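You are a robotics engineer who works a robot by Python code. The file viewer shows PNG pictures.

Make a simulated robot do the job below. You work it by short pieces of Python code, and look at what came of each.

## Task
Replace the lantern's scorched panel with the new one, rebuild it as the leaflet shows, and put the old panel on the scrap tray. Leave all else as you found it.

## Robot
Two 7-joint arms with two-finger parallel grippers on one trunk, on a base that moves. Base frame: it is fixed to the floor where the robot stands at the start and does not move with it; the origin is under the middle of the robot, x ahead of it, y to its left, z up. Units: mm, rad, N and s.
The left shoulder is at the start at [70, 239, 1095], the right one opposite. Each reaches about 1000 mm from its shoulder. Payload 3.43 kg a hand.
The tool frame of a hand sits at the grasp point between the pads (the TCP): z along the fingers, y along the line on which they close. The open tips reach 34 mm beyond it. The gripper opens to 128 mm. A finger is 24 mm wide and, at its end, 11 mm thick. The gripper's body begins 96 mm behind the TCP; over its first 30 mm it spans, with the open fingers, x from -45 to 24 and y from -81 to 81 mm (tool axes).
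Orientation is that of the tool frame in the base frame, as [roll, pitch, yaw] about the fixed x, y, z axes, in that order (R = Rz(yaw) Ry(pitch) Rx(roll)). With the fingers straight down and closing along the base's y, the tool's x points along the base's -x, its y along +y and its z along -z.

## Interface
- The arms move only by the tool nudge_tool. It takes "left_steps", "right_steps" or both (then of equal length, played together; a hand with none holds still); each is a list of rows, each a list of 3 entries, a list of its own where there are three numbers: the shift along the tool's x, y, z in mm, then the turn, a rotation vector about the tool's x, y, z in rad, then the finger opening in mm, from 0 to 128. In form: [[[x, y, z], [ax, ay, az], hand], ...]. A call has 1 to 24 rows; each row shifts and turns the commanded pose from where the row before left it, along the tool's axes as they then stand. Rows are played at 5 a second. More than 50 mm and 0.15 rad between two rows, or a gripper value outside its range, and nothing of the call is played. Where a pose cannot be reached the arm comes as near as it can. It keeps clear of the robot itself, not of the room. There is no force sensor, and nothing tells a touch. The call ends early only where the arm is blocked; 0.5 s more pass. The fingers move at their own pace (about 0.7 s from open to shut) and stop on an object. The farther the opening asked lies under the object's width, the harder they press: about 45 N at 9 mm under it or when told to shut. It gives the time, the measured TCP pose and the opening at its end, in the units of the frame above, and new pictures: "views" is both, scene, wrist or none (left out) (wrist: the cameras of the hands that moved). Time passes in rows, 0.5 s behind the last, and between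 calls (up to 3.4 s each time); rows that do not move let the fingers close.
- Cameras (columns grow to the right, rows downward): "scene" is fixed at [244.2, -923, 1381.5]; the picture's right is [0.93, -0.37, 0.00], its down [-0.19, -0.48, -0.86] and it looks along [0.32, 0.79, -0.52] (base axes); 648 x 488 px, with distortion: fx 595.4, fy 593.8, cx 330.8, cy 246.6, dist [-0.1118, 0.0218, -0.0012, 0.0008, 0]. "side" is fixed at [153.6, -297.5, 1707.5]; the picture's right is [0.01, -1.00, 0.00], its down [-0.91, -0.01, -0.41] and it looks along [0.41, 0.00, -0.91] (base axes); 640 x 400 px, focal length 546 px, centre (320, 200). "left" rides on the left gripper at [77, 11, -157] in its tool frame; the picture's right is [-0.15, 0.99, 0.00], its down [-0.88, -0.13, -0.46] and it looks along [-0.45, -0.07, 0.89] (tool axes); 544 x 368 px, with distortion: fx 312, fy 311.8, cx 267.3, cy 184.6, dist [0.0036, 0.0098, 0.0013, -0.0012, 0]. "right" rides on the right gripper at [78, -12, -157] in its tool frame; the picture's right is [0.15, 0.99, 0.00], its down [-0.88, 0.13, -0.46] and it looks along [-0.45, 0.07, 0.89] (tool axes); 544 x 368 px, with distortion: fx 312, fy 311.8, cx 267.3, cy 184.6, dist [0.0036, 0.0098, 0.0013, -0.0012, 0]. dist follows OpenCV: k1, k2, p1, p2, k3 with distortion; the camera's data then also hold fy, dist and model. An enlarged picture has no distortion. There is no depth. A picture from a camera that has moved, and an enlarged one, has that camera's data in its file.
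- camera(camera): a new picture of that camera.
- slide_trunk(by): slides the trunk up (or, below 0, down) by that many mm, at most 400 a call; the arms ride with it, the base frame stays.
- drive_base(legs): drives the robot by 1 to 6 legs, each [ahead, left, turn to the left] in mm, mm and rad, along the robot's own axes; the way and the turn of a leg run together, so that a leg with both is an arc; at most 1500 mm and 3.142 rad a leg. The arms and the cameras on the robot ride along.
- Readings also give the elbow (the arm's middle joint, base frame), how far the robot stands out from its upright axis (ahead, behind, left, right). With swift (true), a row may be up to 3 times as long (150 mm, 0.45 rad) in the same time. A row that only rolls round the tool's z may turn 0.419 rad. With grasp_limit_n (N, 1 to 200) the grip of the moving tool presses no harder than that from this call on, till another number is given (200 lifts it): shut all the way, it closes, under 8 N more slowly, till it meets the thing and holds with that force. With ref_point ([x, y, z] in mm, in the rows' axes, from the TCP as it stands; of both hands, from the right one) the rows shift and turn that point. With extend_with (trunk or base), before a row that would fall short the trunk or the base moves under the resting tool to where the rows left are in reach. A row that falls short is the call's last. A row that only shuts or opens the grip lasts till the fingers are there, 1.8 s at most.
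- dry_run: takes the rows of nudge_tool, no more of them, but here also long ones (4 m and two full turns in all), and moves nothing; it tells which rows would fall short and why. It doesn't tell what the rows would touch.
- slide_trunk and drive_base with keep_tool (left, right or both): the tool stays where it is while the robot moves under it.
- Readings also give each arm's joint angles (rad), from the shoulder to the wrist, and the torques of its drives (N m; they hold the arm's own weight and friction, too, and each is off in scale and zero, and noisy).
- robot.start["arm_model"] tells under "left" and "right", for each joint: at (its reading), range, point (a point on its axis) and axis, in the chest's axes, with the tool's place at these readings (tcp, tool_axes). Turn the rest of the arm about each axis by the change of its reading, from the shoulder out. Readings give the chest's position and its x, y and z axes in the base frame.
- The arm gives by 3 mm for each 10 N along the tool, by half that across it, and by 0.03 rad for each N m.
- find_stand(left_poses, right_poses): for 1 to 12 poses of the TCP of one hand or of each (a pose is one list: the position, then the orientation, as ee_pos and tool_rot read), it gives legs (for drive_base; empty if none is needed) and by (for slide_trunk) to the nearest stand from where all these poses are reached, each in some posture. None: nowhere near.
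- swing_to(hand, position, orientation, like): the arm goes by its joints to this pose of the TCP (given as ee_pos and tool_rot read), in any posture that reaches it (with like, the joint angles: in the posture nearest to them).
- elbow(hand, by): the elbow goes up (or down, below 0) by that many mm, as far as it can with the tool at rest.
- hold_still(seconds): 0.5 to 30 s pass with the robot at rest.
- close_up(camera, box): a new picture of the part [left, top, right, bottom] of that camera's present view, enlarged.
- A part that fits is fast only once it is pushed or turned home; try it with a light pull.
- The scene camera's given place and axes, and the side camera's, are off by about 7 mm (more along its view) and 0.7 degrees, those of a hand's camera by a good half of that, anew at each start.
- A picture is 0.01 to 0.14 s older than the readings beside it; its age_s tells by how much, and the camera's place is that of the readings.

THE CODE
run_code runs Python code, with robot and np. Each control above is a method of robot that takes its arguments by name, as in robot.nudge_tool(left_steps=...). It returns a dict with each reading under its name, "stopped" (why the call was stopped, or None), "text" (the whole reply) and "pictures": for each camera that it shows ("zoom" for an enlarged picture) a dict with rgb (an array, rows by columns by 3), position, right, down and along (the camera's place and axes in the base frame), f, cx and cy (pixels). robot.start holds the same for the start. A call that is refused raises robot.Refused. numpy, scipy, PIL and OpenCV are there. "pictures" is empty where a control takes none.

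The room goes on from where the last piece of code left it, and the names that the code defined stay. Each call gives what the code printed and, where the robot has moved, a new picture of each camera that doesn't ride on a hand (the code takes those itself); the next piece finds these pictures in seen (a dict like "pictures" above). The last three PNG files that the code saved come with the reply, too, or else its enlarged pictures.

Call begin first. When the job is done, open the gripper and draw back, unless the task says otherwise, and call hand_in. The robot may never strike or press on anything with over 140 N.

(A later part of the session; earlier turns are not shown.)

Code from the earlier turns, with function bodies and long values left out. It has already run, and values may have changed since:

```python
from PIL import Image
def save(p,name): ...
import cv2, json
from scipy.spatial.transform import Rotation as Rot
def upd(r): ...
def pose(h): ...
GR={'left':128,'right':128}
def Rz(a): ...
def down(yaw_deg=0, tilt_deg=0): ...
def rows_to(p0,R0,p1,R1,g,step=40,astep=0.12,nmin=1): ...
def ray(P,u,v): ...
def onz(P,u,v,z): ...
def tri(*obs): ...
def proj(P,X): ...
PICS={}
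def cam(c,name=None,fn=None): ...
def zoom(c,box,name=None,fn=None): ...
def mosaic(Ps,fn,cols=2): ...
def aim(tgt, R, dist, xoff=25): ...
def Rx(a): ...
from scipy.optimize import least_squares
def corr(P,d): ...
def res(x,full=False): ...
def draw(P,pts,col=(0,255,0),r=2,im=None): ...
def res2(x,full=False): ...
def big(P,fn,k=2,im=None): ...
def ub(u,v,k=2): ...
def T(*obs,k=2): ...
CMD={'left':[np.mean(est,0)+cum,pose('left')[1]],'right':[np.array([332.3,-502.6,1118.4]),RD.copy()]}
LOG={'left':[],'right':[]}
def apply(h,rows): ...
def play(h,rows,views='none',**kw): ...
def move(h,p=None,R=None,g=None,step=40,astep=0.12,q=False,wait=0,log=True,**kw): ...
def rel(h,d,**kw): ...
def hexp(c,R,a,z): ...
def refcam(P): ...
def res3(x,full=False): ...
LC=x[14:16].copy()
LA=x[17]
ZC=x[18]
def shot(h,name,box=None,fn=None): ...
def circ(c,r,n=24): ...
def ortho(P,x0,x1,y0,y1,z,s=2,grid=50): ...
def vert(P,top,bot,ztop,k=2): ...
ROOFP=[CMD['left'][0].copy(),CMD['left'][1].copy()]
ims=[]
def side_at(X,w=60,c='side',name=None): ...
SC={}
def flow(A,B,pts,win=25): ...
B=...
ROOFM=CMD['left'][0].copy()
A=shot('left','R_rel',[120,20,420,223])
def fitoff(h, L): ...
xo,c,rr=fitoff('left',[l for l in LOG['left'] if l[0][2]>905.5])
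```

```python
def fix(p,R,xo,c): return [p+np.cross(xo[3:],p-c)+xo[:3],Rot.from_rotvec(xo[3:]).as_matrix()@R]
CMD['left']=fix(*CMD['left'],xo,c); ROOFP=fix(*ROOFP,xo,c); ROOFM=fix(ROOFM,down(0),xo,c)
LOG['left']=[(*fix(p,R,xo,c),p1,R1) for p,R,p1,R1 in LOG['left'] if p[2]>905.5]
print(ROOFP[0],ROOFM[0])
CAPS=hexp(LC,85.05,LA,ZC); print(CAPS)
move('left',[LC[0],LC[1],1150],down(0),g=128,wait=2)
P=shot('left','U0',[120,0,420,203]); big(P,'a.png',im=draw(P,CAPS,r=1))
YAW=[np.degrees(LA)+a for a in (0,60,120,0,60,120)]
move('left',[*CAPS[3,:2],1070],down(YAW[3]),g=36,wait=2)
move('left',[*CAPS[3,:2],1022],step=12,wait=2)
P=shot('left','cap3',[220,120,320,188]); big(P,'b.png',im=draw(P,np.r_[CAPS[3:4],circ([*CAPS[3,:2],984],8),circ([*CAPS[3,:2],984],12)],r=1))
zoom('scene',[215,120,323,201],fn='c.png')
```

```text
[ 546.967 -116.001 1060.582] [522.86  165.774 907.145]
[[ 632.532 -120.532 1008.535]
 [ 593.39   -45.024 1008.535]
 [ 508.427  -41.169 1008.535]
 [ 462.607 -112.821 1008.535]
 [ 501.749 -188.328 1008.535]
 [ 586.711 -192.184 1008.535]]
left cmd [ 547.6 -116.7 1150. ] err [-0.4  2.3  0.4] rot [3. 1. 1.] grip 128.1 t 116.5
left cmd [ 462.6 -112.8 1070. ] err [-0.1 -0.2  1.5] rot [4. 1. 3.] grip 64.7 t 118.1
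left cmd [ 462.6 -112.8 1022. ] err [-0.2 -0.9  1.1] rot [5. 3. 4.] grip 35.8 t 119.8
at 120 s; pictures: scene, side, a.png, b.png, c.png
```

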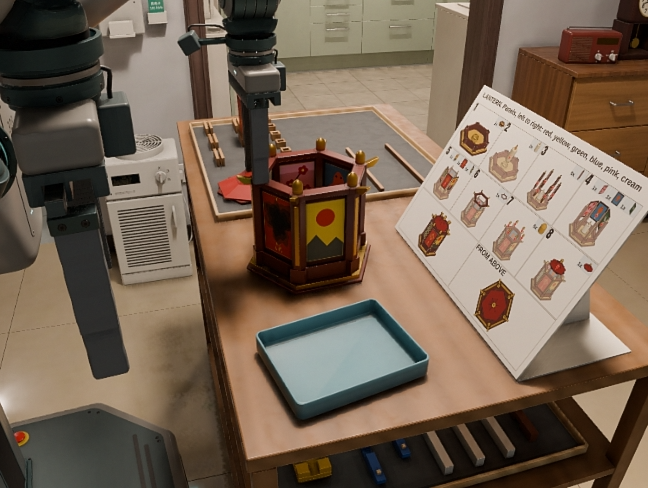

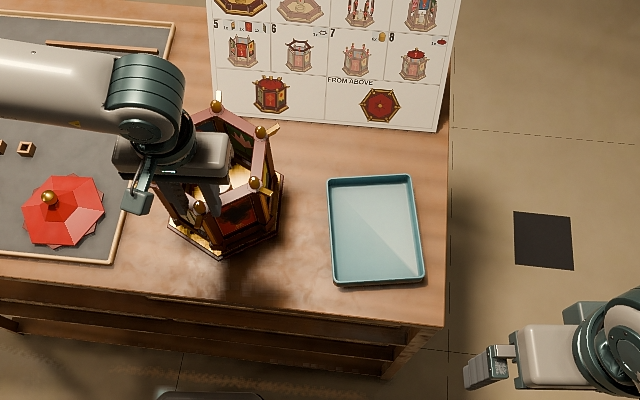

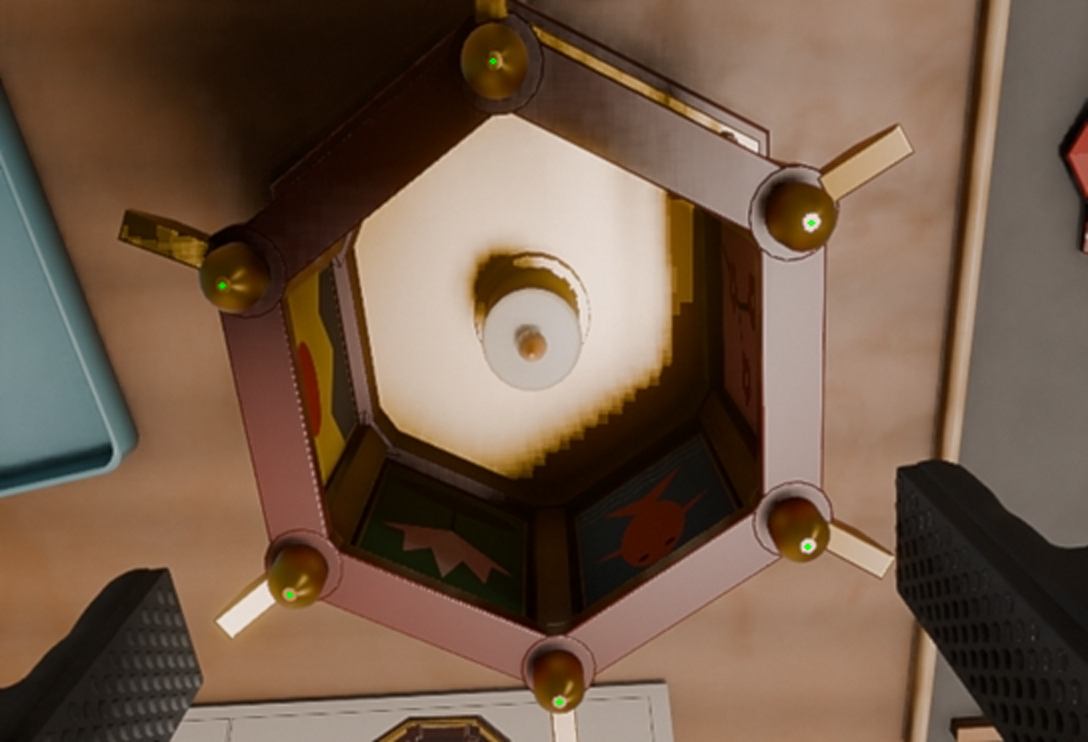

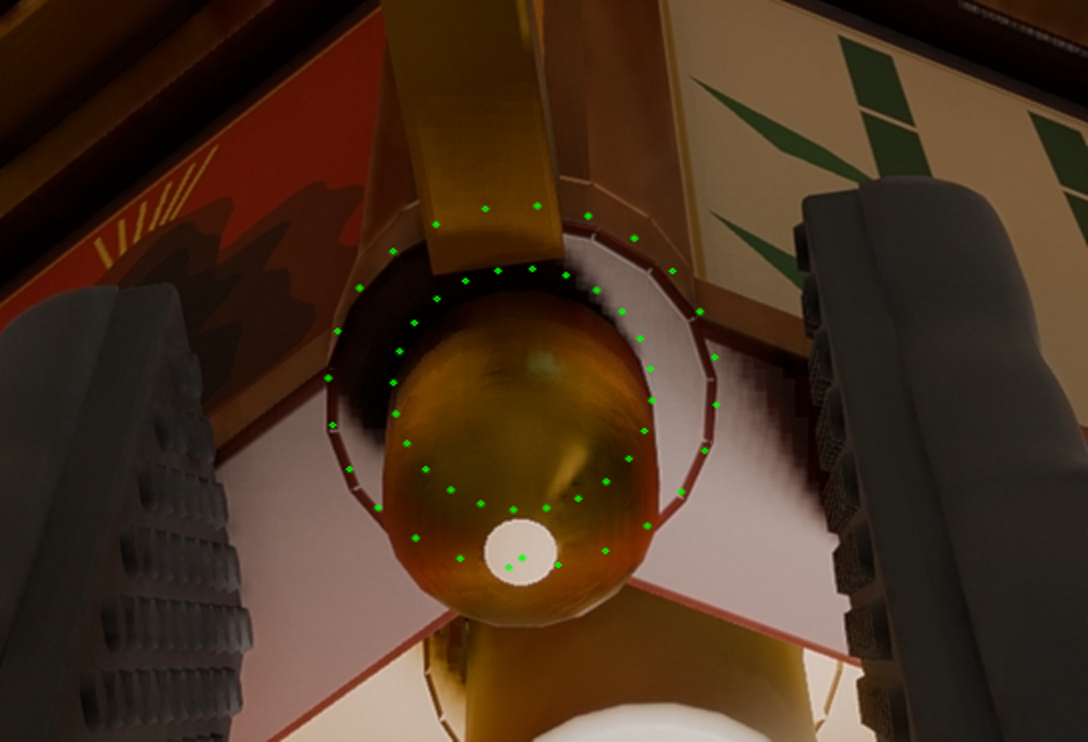

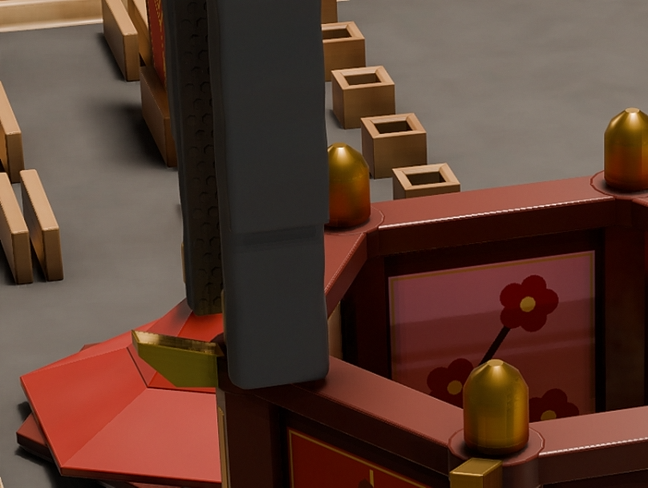

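```python
BOX=[220,120,320,188]
s0=zoom('scene',[230,130,390,300])
r=move('left',g=0,wait=3,grasp_limit_n=30); print(r['left_joint torques'])
A=shot('left','t',BOX)
ims=[A]
for k in range(3):
    r=rel('left',[0,0,2],step=1,wait=1,log=False); print(r['left_joint torques'])
    s1=zoom('scene',[230,130,390,300]); print(flow(s0,s1,[(365,230),(292,160),(460,85),(290,455),(160,400)]).round(1).ravel())
    ims.append(shot('left','t',BOX))
mosaic(ims,'a.png');mosaic([s0,s1],'b.png')
```

```text
left cmd [ 462.6 -112.8 1022. ] err [-0.2 -1.1  1.1] rot [2. 1. 6.] grip 15.1 t 121.8
[22.43, 3.65, 7.55, -2.73, 0.28, -0.22, -0.02]
left cmd [ 462.6 -112.8 1024. ] err [-0.4 -0.4 -2. ] rot [2. 3. 2.] grip 15.1 t 122.4
[22.09, 4.96, 8.13, -3.49, 0.21, -0.08, -0.04]
[ 0.  -0.   0.   0.1 -0.1 -0.1 -0.1  0.   0.6  0.5]
left cmd [ 462.6 -112.8 1026. ] err [ 1.2 -1.4 -2. ] rot [2. 3. 2.] grip 15.1 t 123.3
[22.99, 5.17, 8.93, -3.66, 0.26, -0.02, -0.05]
[ 2.  -1.2  0.6 -2.2  0.3 -0.1 -0.1  0.   0.9  0.6]
left cmd [ 462.6 -112.8 1028. ] err [ 0.3 -0.5 -1.8] rot [-0.  3.  2.] grip 15.1 t 124.0
[23.92, 4.98, 8.92, -3.88, 0.41, 0.13, -0.07]
[ 1.4 -4.3  0.  -5.7  0.1 -0.3 -0.1  0.   0.9  0.6]
at 124 s; pictures: scene, side, a.png, b.png
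```

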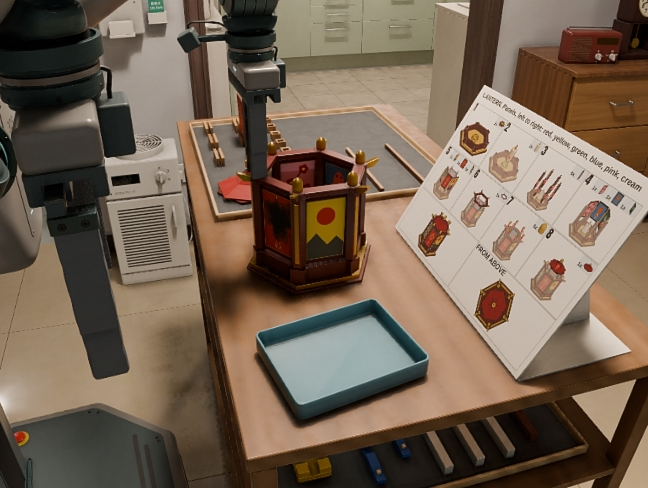

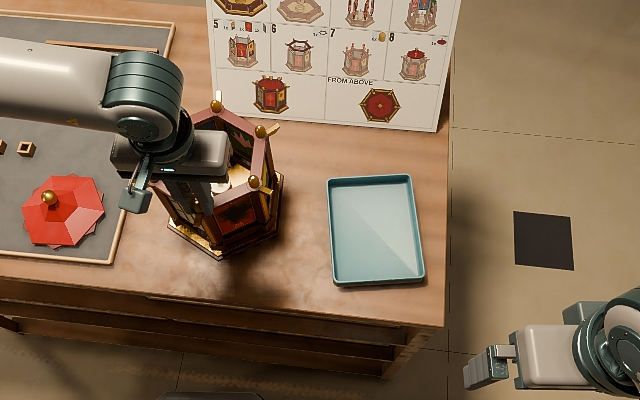

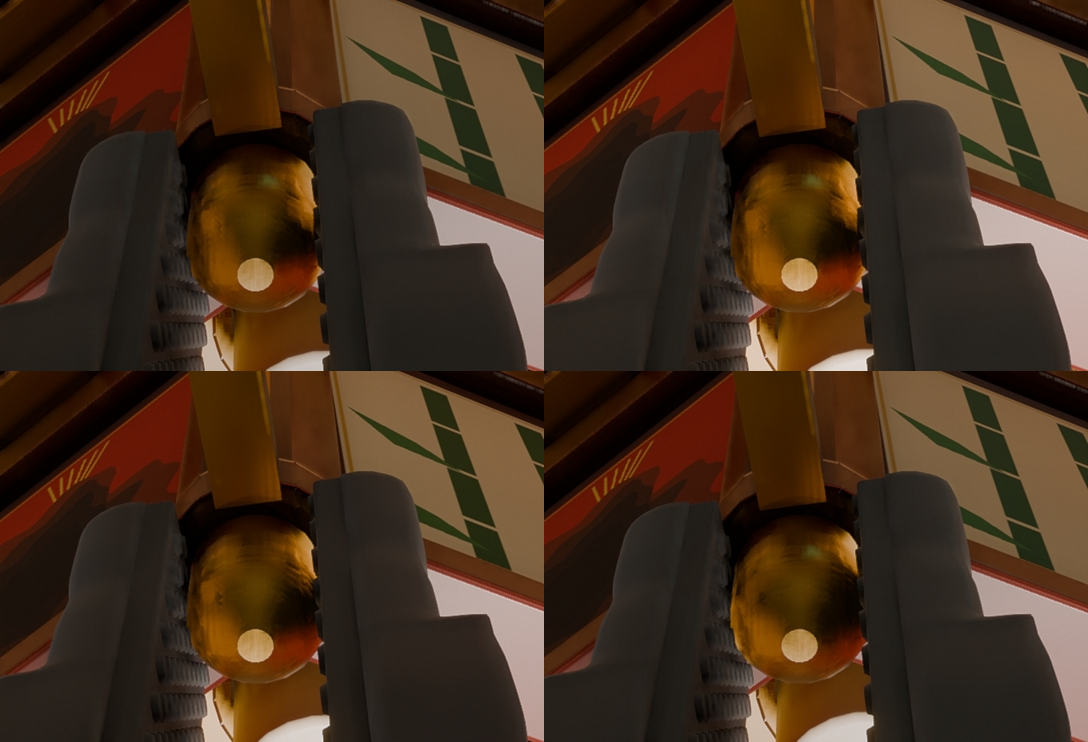

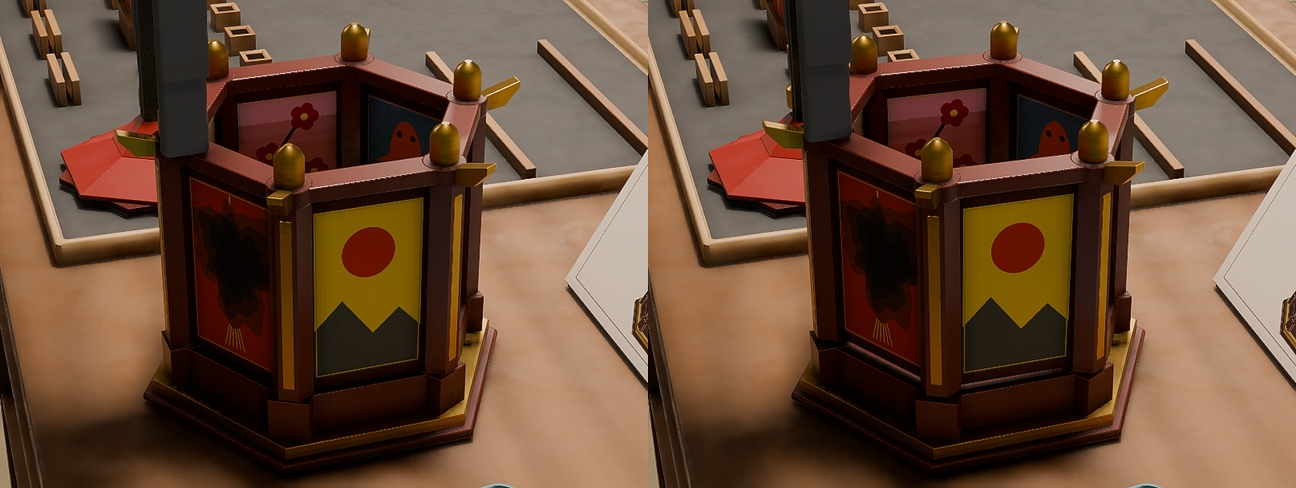

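```python
A=zoom('scene',[245,220,353,301]);B=zoom('scene',[235,140,343,221])
for z in [1025,1022,1020.5]:
    r=move('left',[*CAPS[3,:2],z],step=1,wait=1,log=False); print(r['left_joint torques'])
    s1=zoom('scene',[230,130,390,300]); print(flow(s0,s1,[(365,230),(292,160),(460,85),(290,455),(160,400),(235,335),(120,135),(288,385)]).round(1).ravel())
mosaic([A,B,zoom('scene',[245,220,353,301]),zoom('scene',[235,140,343,221])],'a.png')
```

```text
left cmd [ 462.6 -112.8 1025. ] err [-0.1  0.6 -0.3] rot [4. 1. 2.] grip 15.1 t 124.9
[23.47, 5.04, 8.53, -3.13, 0.33, -0.2, 0.0]
[ 1.5 -1.6  0.1 -2.7 -0.2 -0.3 -0.1  0.   0.8  0.6 -0.6 -3.5  7.4 -3.9 -0.3 -2.4]
left cmd [ 462.6 -112.8 1022. ] err [-1.6 -0.9 -0.1] rot [ 4. -0.  4.] grip 15.1 t 125.8
[21.78, 3.83, 7.68, -2.91, 0.31, -0.24, -0.01]
[-1.1  0.1 -0.4  0.2 -0.5 -0.2 -0.  -0.   0.8  0.5 -0.7 -0.4  7.5  1.  -0.3  0. ]
left cmd [ 462.6 -112.8 1020.5] err [-1.6 -0.8  1.3] rot [ 4. -0.  4.] grip 15.1 t 126.9
[20.47, 2.63, 6.16, -1.84, 0.34, -0.32, -0.02]
[-1.   0.1 -0.4  0.2 -0.2 -0.  -0.1  0.   0.6  0.5 -0.7 -0.3  7.7  1.5 -0.3  0. ]
at 127 s; pictures: scene, side, a.png
```

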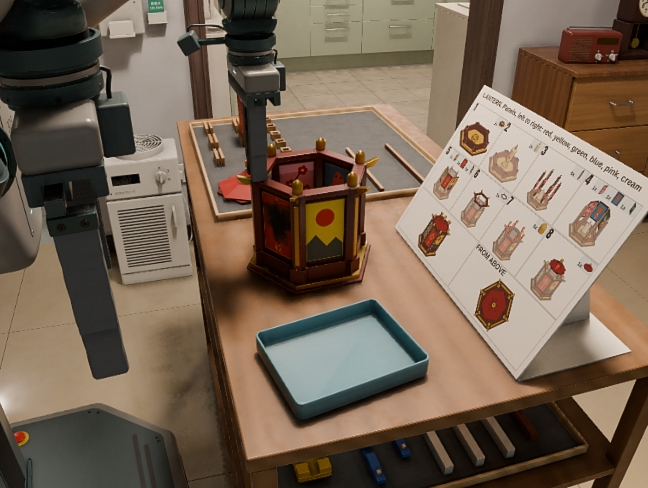

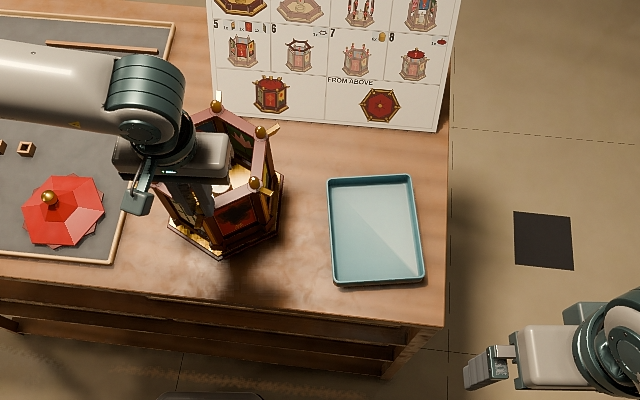

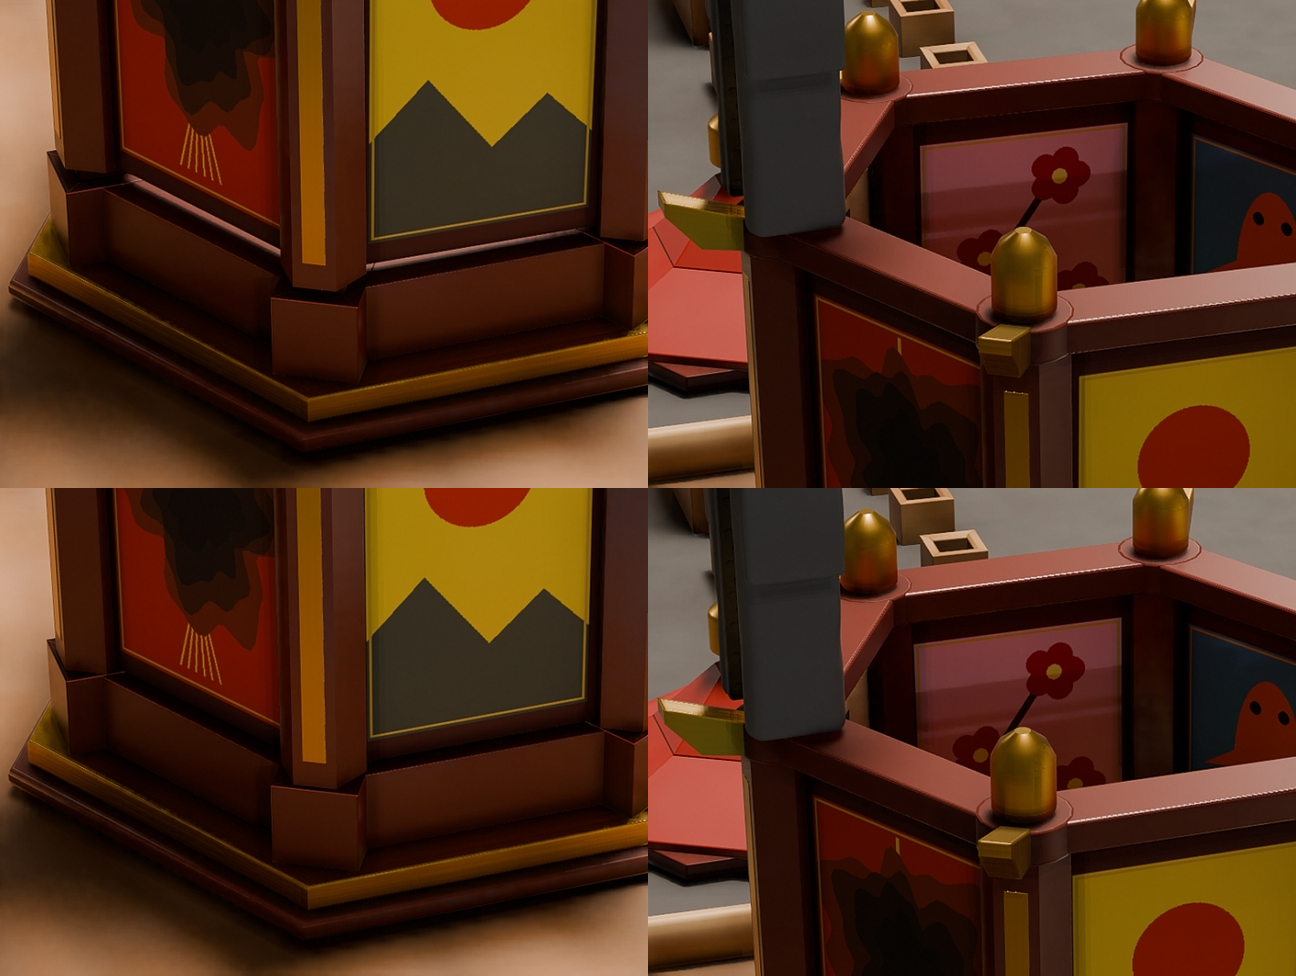

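```python
TR=[(365,230),(292,160),(460,85),(290,455),(160,400),(288,385),(480,420)]
def chk(ref=None):
    s1=zoom('scene',[230,130,390,300]); print('   ',flow(s0 if ref is None else ref,s1,TR).round(1).ravel()); return s1
r=move('left',[*CAPS[3,:2],1022],step=1,wait=1,log=False)
s2=chk()
ims=[shot('left','t',BOX)]
for a in [4,10]:
    r=move('left',R=down(YAW[3]+a),astep=0.03,wait=1,log=False); print(r['left_joint torques'])
    chk(s2); ims.append(shot('left','t',BOX))
mosaic(ims,'a.png')
```

```text
left cmd [ 462.6 -112.8 1022. ] err [-0.3  0.   0.2] rot [ 3. -2.  1.] grip 15.1 t 127.7
    [-1.   0.1 -0.4  0.2 -0.1 -0.  -0.   0.   0.6  0.4 -0.3  0.1 -0.  -0. ]
left cmd [ 462.6 -112.8 1022. ] err [-0.3 -0.1  0.2] rot [ 4.  1. -5.] grip 15.1 t 128.6
[22.2, 4.65, 7.52, -2.63, 0.5, -0.16, 0.0]
    [ 0.  -0.   0.  -0.  -0.3 -0.2  0.  -0.   0.5  0.3  0.  -0.  -0.   0. ]
left cmd [ 462.6 -112.8 1022. ] err [-0.   0.1  0.2] rot [ 4.  0. -8.] grip 15.1 t 129.7
[22.46, 4.48, 7.16, -3.38, 0.29, -0.11, 0.01]
    [-0.   0.  -0.   0.   0.2  0.1  0.   0.   1.9  1.1  0.   0.   0.  -0. ]
at 130 s; pictures: scene, side, a.png
```

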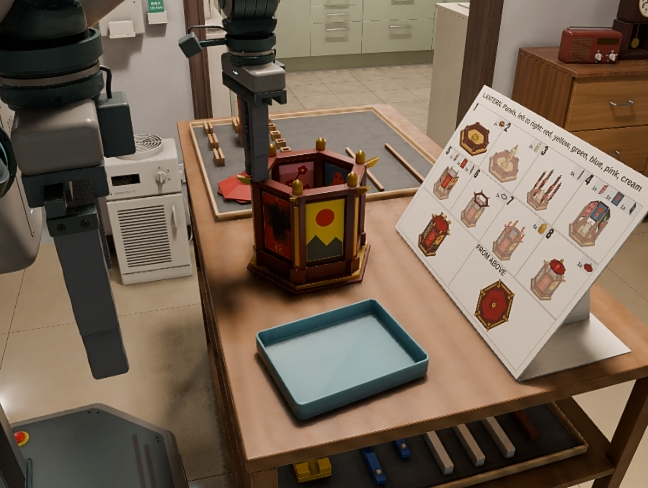

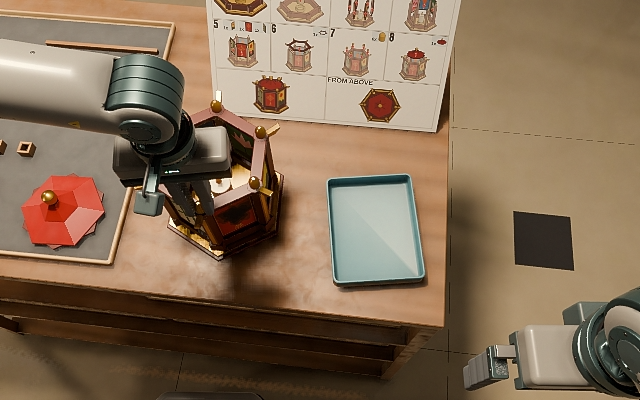

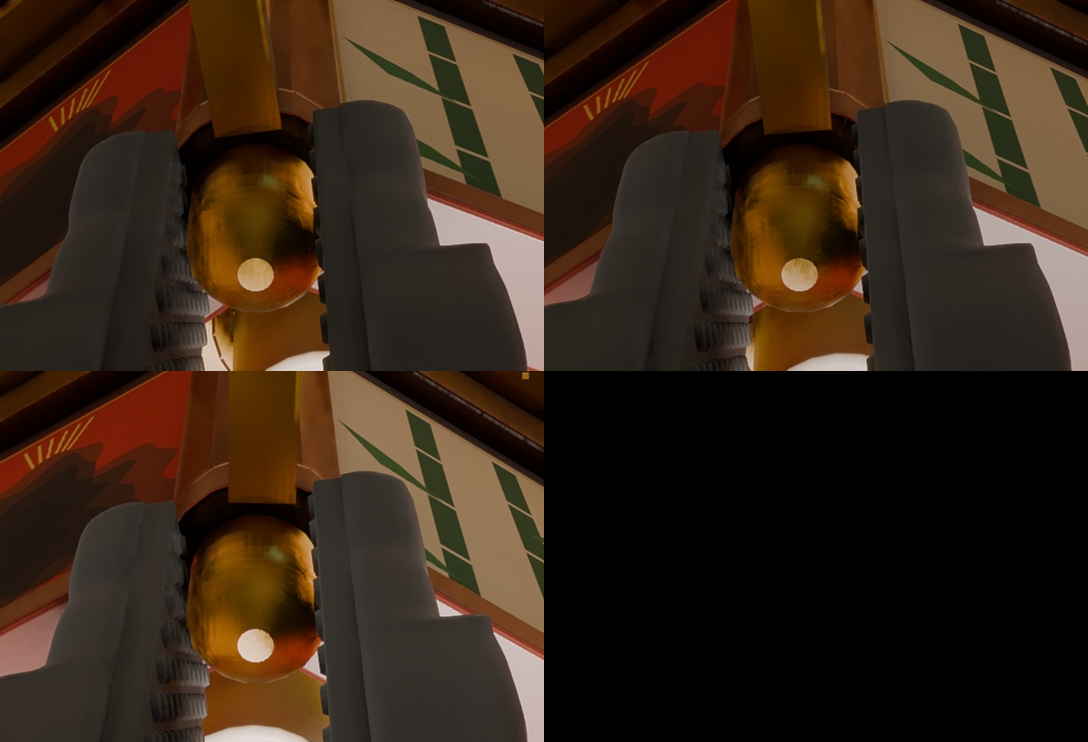

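```python
def path(h,wps,step=40,astep=0.12,**kw):
    p,R=CMD[h];rows=[]
    for p1,R1 in wps:
        p1=np.array(p1,float); rows+=rows_to(p,R,p1,R1,GR[h],step,astep); p,R=p1,R1
    r=play(h,rows,**kw); p1,R1=pose(h)
    print(h,'cmd',np.round(p,1),'err',np.round(p1-p,1),'rot',np.round(Rot.from_matrix(R1@R.T).as_rotvec()*1000),'grip',r[h+'_gripper_width'],'t',r['clock'],r[h+'_joint torques'])
    return r
c3=CAPS[3,:2]
ims=[]
path('left',[([*c3,1023],down(YAW[3]+35)),([*c3,1024.5],down(YAW[3]-20)),([*c3,1025],down(YAW[3]))],astep=0.2)
chk(s2); ims.append(shot('left','t',BOX))
path('left',[([*c3,1025.5],down(YAW[3]+35)),([*c3,1026.5],down(YAW[3]-20)),([*c3,1027],down(YAW[3]))],astep=0.2)
chk(s2); ims.append(shot('left','t',BOX))
ims+=[zoom('scene',[245,220,353,301]),zoom('scene',[235,140,343,221])]
mosaic(ims,'a.png')
```

```text
left cmd [ 462.6 -112.8 1025. ] err [ 0.1 -0.9  0.1] rot [ 5.  2. -3.] grip 15.0 t 132.2 [22.17, 4.25, 7.64, -3.18, 0.22, -0.2, -0.01]
    [-0.  -0.  -0.   0.   0.2  0.1 -0.   0.   0.2  0.2  0.   0.   0.  -0. ]
left cmd [ 462.6 -112.8 1027. ] err [ 0.6  0.2 -1.5] rot [ 3. -1.  2.] grip 15.0 t 135.2 [22.33, 4.71, 7.94, -2.93, 0.25, -0.06, -0.08]
    [ 0.   0.   0.   0.   0.3  0.  -0.   0.   0.1  0.1  0.   0.   0.  -0. ]
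at 135 s; pictures: scene, side, a.png
```

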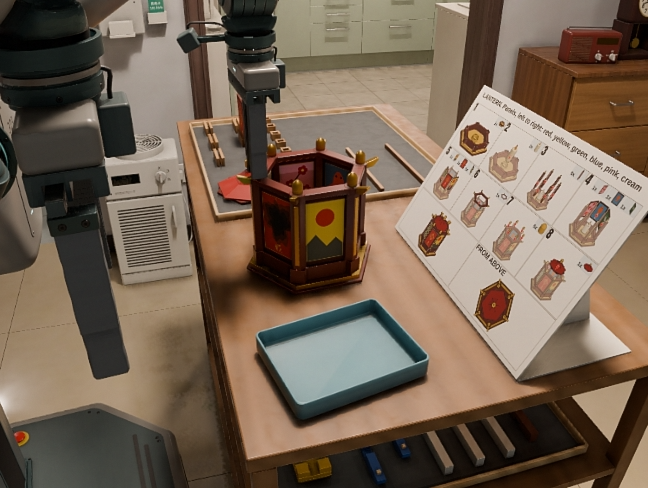

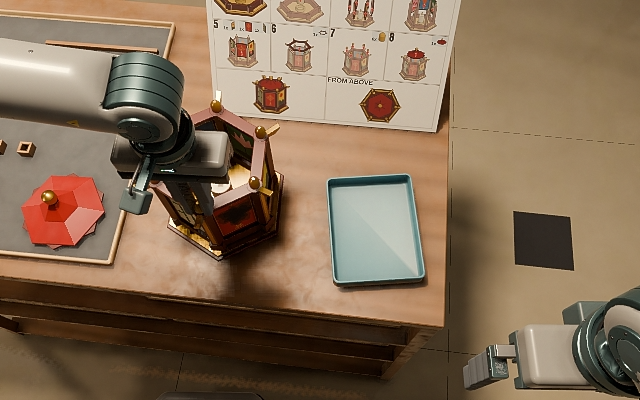

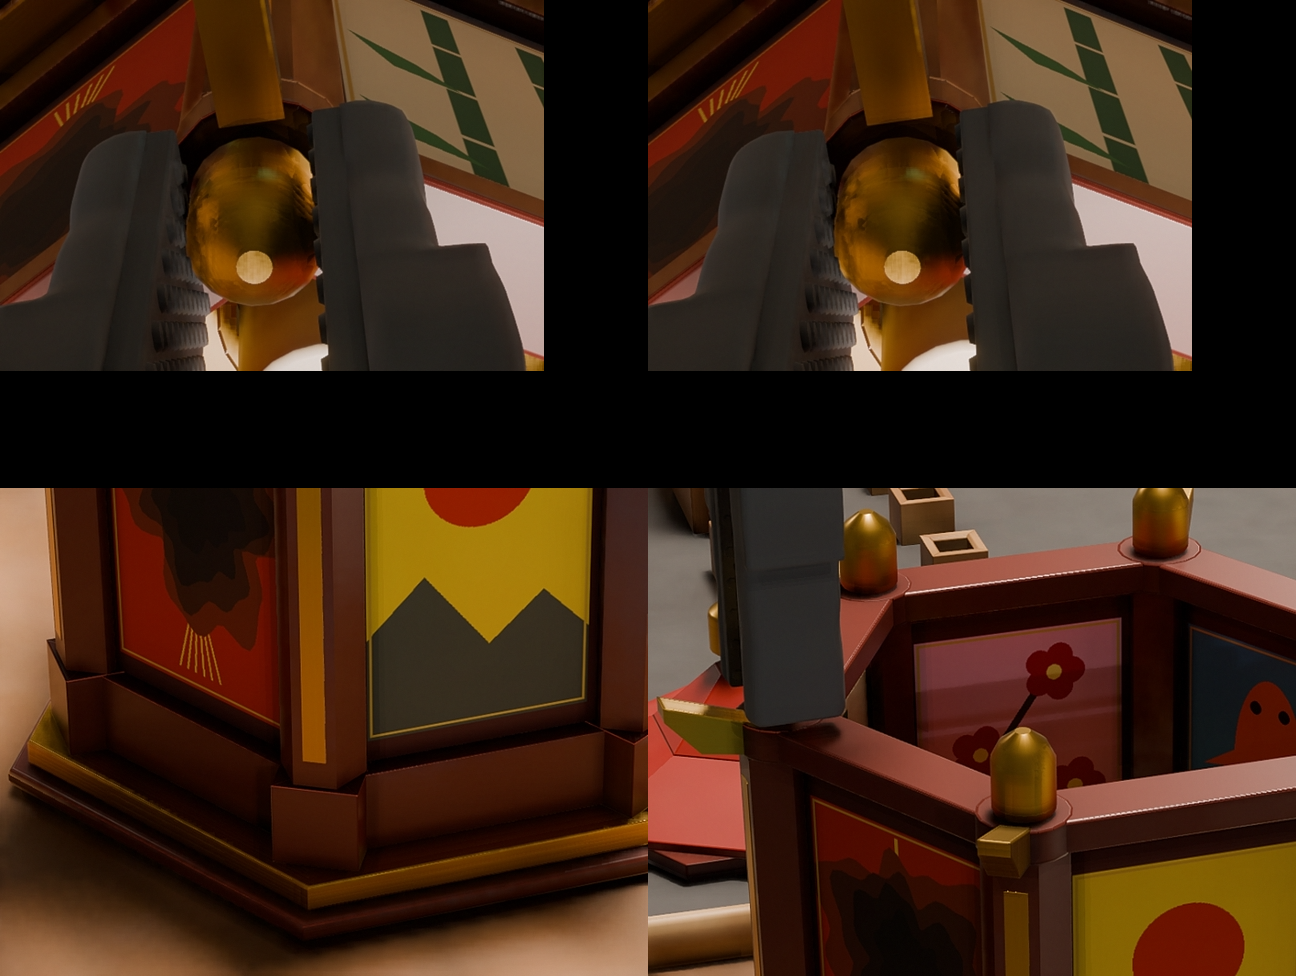

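```python
path('left',[([*c3,1028],down(YAW[3]+40)),([*c3,1028.5],down(75))],astep=0.2)
chk(s2)
A=shot('left','t',BOX)
B=zoom('scene',[205,130,313,211])
Image.fromarray(cv2.resize(B['rgb'][120:400,200:480],None,fx=3,fy=3,interpolation=cv2.INTER_CUBIC)).save('b.png')
big(A,'a.png')
```

```text
left cmd [ 462.6 -112.8 1028.5] err [-0.3 -0.6 -1.2] rot [ 2. -7.  2.] grip 15.0 t 137.3 [20.54, 5.76, 5.36, -4.09, 0.31, -0.31, -0.03]
    [ 0.  -0.   0.  -0.   0.1  0.   0.  -0.   3.3  1.9  0.  -0.   0.  -0. ]
at 137 s; pictures: scene, side, b.png, a.png
```

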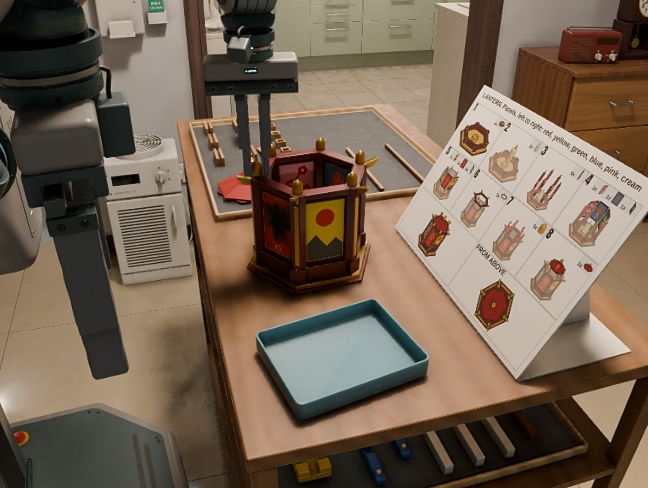

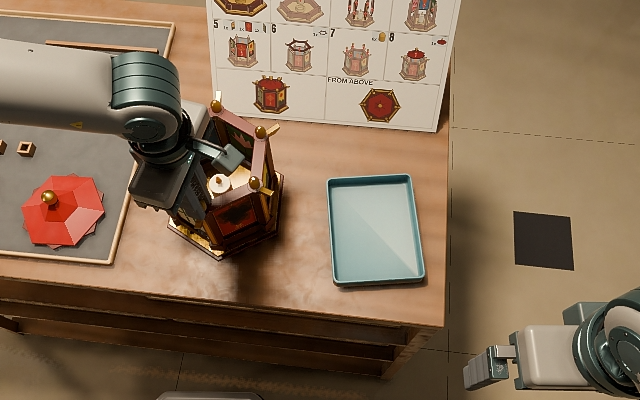

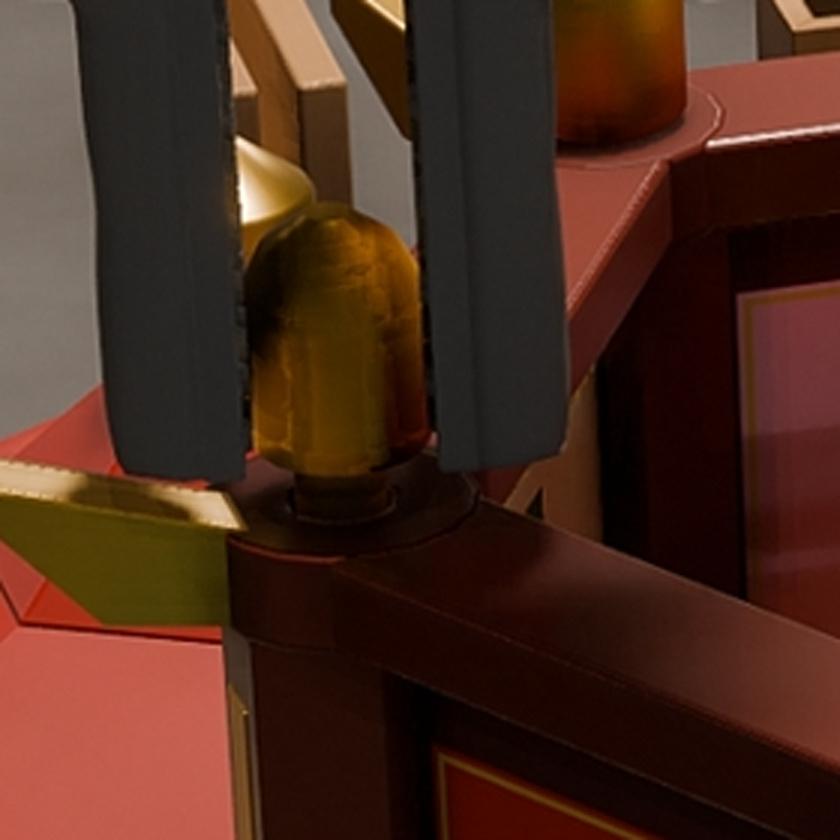

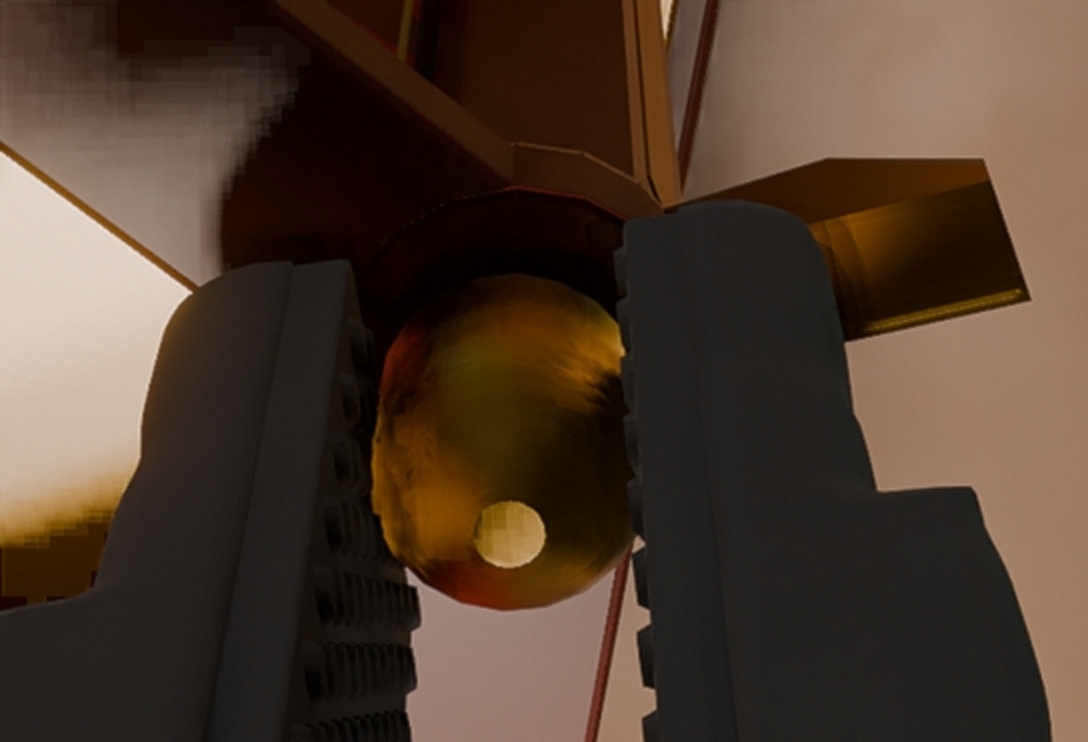

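```python
ims=[]
def crop(B,b,k=3): return cv2.resize(B['rgb'][b[1]:b[3],b[0]:b[2]],None,fx=k,fy=k,interpolation=cv2.INTER_CUBIC)
for z0,z1 in [(1030,1032),(1034.5,1037),(1041,1045)]:
    path('left',[([*c3,z0],down(30)),([*c3,z1],down(75))],astep=0.2)
    chk(s2)
    ims.append(crop(zoom('scene',[205,130,313,211]),(220,100,420,380),2))
mosaic(ims,'a.png',3)
big(shot('left','t',BOX),'b.png')
```

```text
left cmd [ 462.6 -112.8 1032. ] err [2.  0.5 0.1] rot [-0.  4. -1.] grip 15.0 t 139.5 [20.0, 6.54, 5.68, -4.27, 0.23, -0.23, -0.07]
    [ 0.  -0.   0.  -0.1  0.2  0.1 -0.1  0.   3.5  2.1  0.   0.  -0.   0. ]
left cmd [ 462.6 -112.8 1037. ] err [-0.1 -0.4 -0.1] rot [ 2. -1.  2.] grip 15.0 t 141.7 [20.51, 5.85, 5.63, -4.26, 0.13, -0.24, -0.05]
    [-0.   0.   0.  -0.   0.2  0.   0.   0.2  3.3  1.9 -0.   0.   0.   0. ]
left cmd [ 462.6 -112.8 1045. ] err [-0.2  0.2 -0.9] rot [ 4. -3.  1.] grip 15.0 t 143.8 [20.39, 5.68, 5.64, -4.15, 0.26, -0.24, -0.06]
    [-0.   0.   0.  -0.   0.2  0.   0.   0.2  3.4  2.  -0.  -0.   0.  -0. ]
at 144 s; pictures: scene, side, a.png, b.png
```

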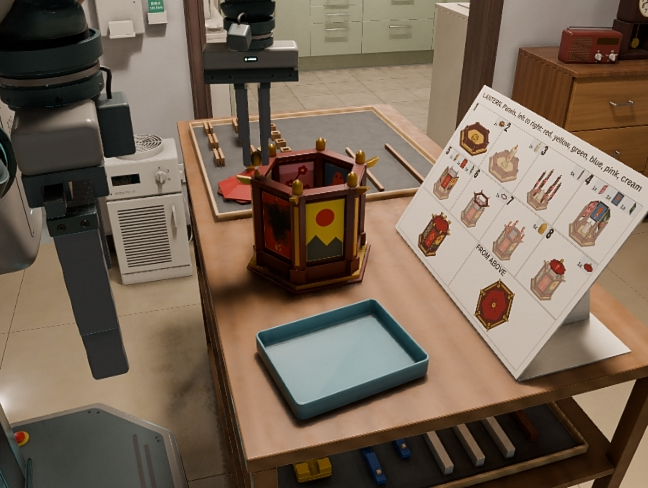

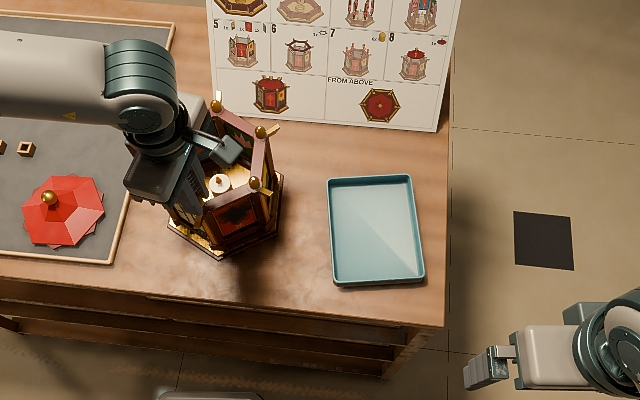

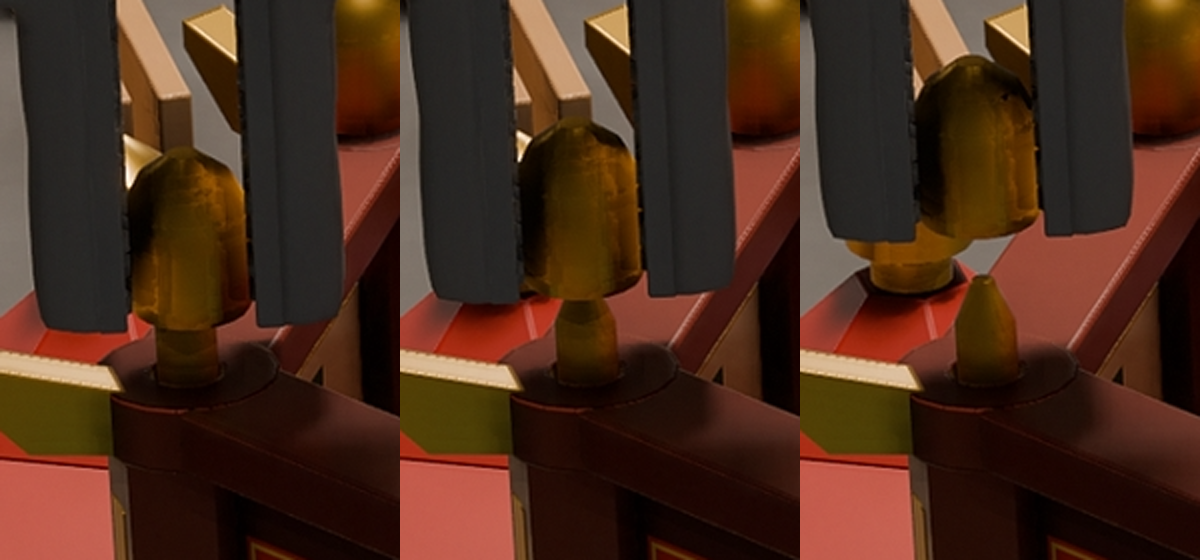

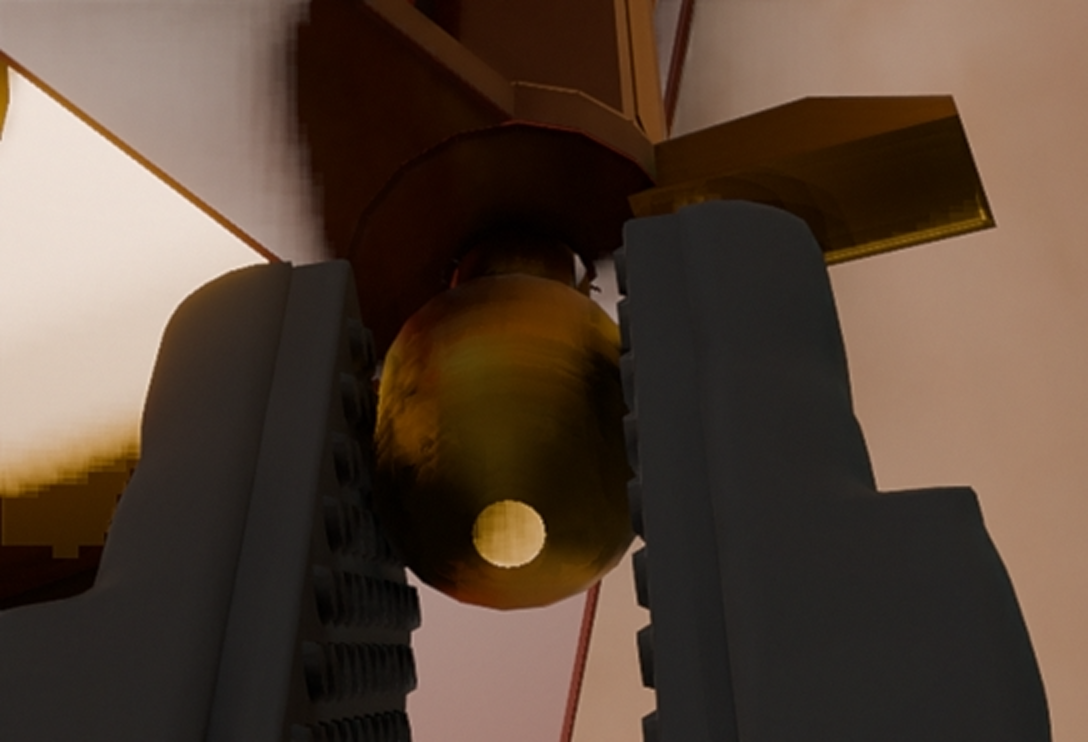

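```python
PARK={3:(715,205),4:(715,150),5:(715,95),0:(655,205),1:(655,150),2:(655,95)}
def park(k):
    x,y=PARK[k]; p=CMD['left'][0]
    path('left',[([p[0],p[1],1085],CMD['left'][1]),([x,y,1075],down(0)),([x,y,885],down(0))],step=40,astep=0.14)
    move('left',[x,y,865],step=7,q=True)
    r=move('left',[x,y,861],step=2,wait=1,log=False); print(r['left_joint torques'])
    return shot('left','park%d_held'%k,BOX)
def release(k):
    x,y=PARK[k]
    move('left',g=36,wait=2,q=True)
    B=shot('left','park%d'%k,BOX)
    move('left',[x,y,900],step=13,q=True)
    return B
A=park(3)
B=side_at([715,205,840],54)
r=move('left',[715,205,860],step=2,wait=1,log=False); print(r['left_joint torques'])
mosaic([A,shot('left','t',BOX),B,side_at([715,205,840],54)],'a.png')
```

```text
left cmd [715. 205. 885.] err [ 1.1 -0.1  1.7] rot [ 1. -3. -1.] grip 15.0 t 147.8 [27.99, -1.58, 8.21, -1.12, 0.14, -0.22, -0.02]
left cmd [715. 205. 861.] err [ 0.5 -0.4 -0.6] rot [ 1. -1. -1.] grip 15.0 t 149.7
[28.12, -2.46, 8.12, -1.21, 0.39, -0.27, -0.08]
left cmd [715. 205. 860.] err [ 0.1 -0.7  1.5] rot [ 1. -3. -1.] grip 15.0 t 150.1
[26.97, -1.56, 7.62, -0.53, 0.35, -0.05, -0.03]
at 150 s; pictures: scene, side, a.png
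```

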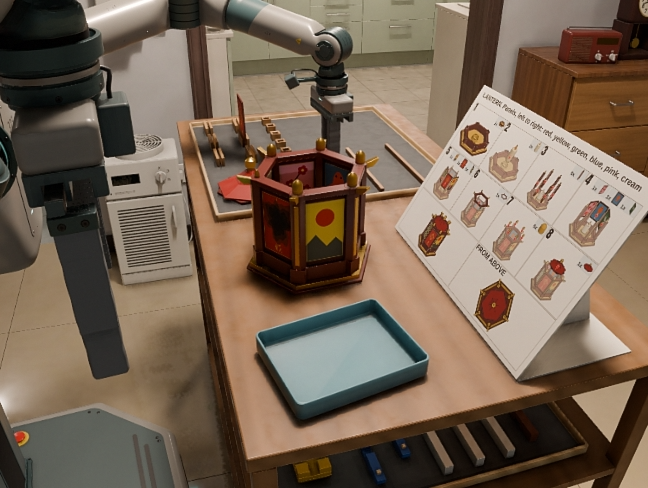

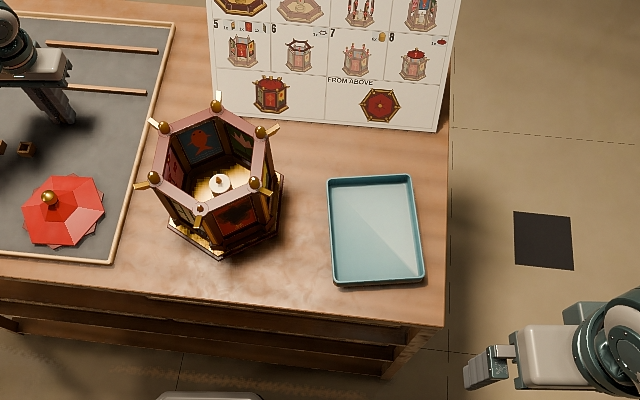

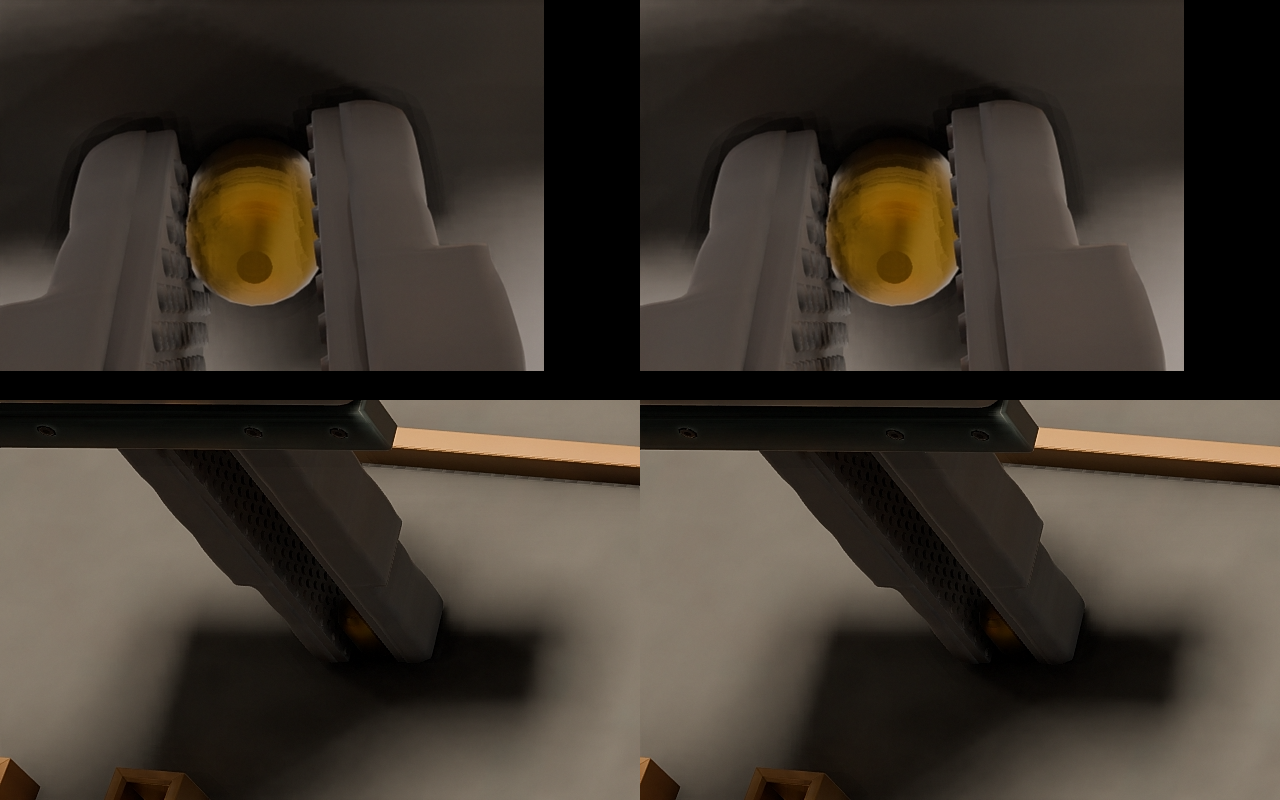

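```python
move('left',[715,205,860.5],q=True)
B=release(3)
C_=shot('left','t',[200,80,340,175])
def goto_cap(k):
    p=CMD['left'][0]; c=CAPS[k,:2]
    path('left',[([p[0],p[1],1075],CMD['left'][1]),([*c,1080],down(YAW[k]))],step=40,astep=0.14)
    move('left',[*c,1035],step=15,q=True)
    move('left',[*c,1022.5],step=6,wait=2)
    P=shot('left','cap%d'%k,BOX)
    return draw(P,np.r_[CAPS[k:k+1],circ([*c,986.3],12)],r=1)
im=goto_cap(0)
mosaic([B,C_,im],'a.png')
```

```text
left cmd [ 632.5 -120.5 1080. ] err [-0.2  1.1 -0.8] rot [-1. -3.  1.] grip 35.9 t 156.1 [25.96, 4.58, 6.76, -2.85, 0.13, -0.22, -0.02]
left cmd [ 632.5 -120.5 1022.5] err [ 1.2 -0.8 -0.5] rot [-1. -3.  1.] grip 35.9 t 158.4
at 158 s; pictures: scene, side, a.png
```

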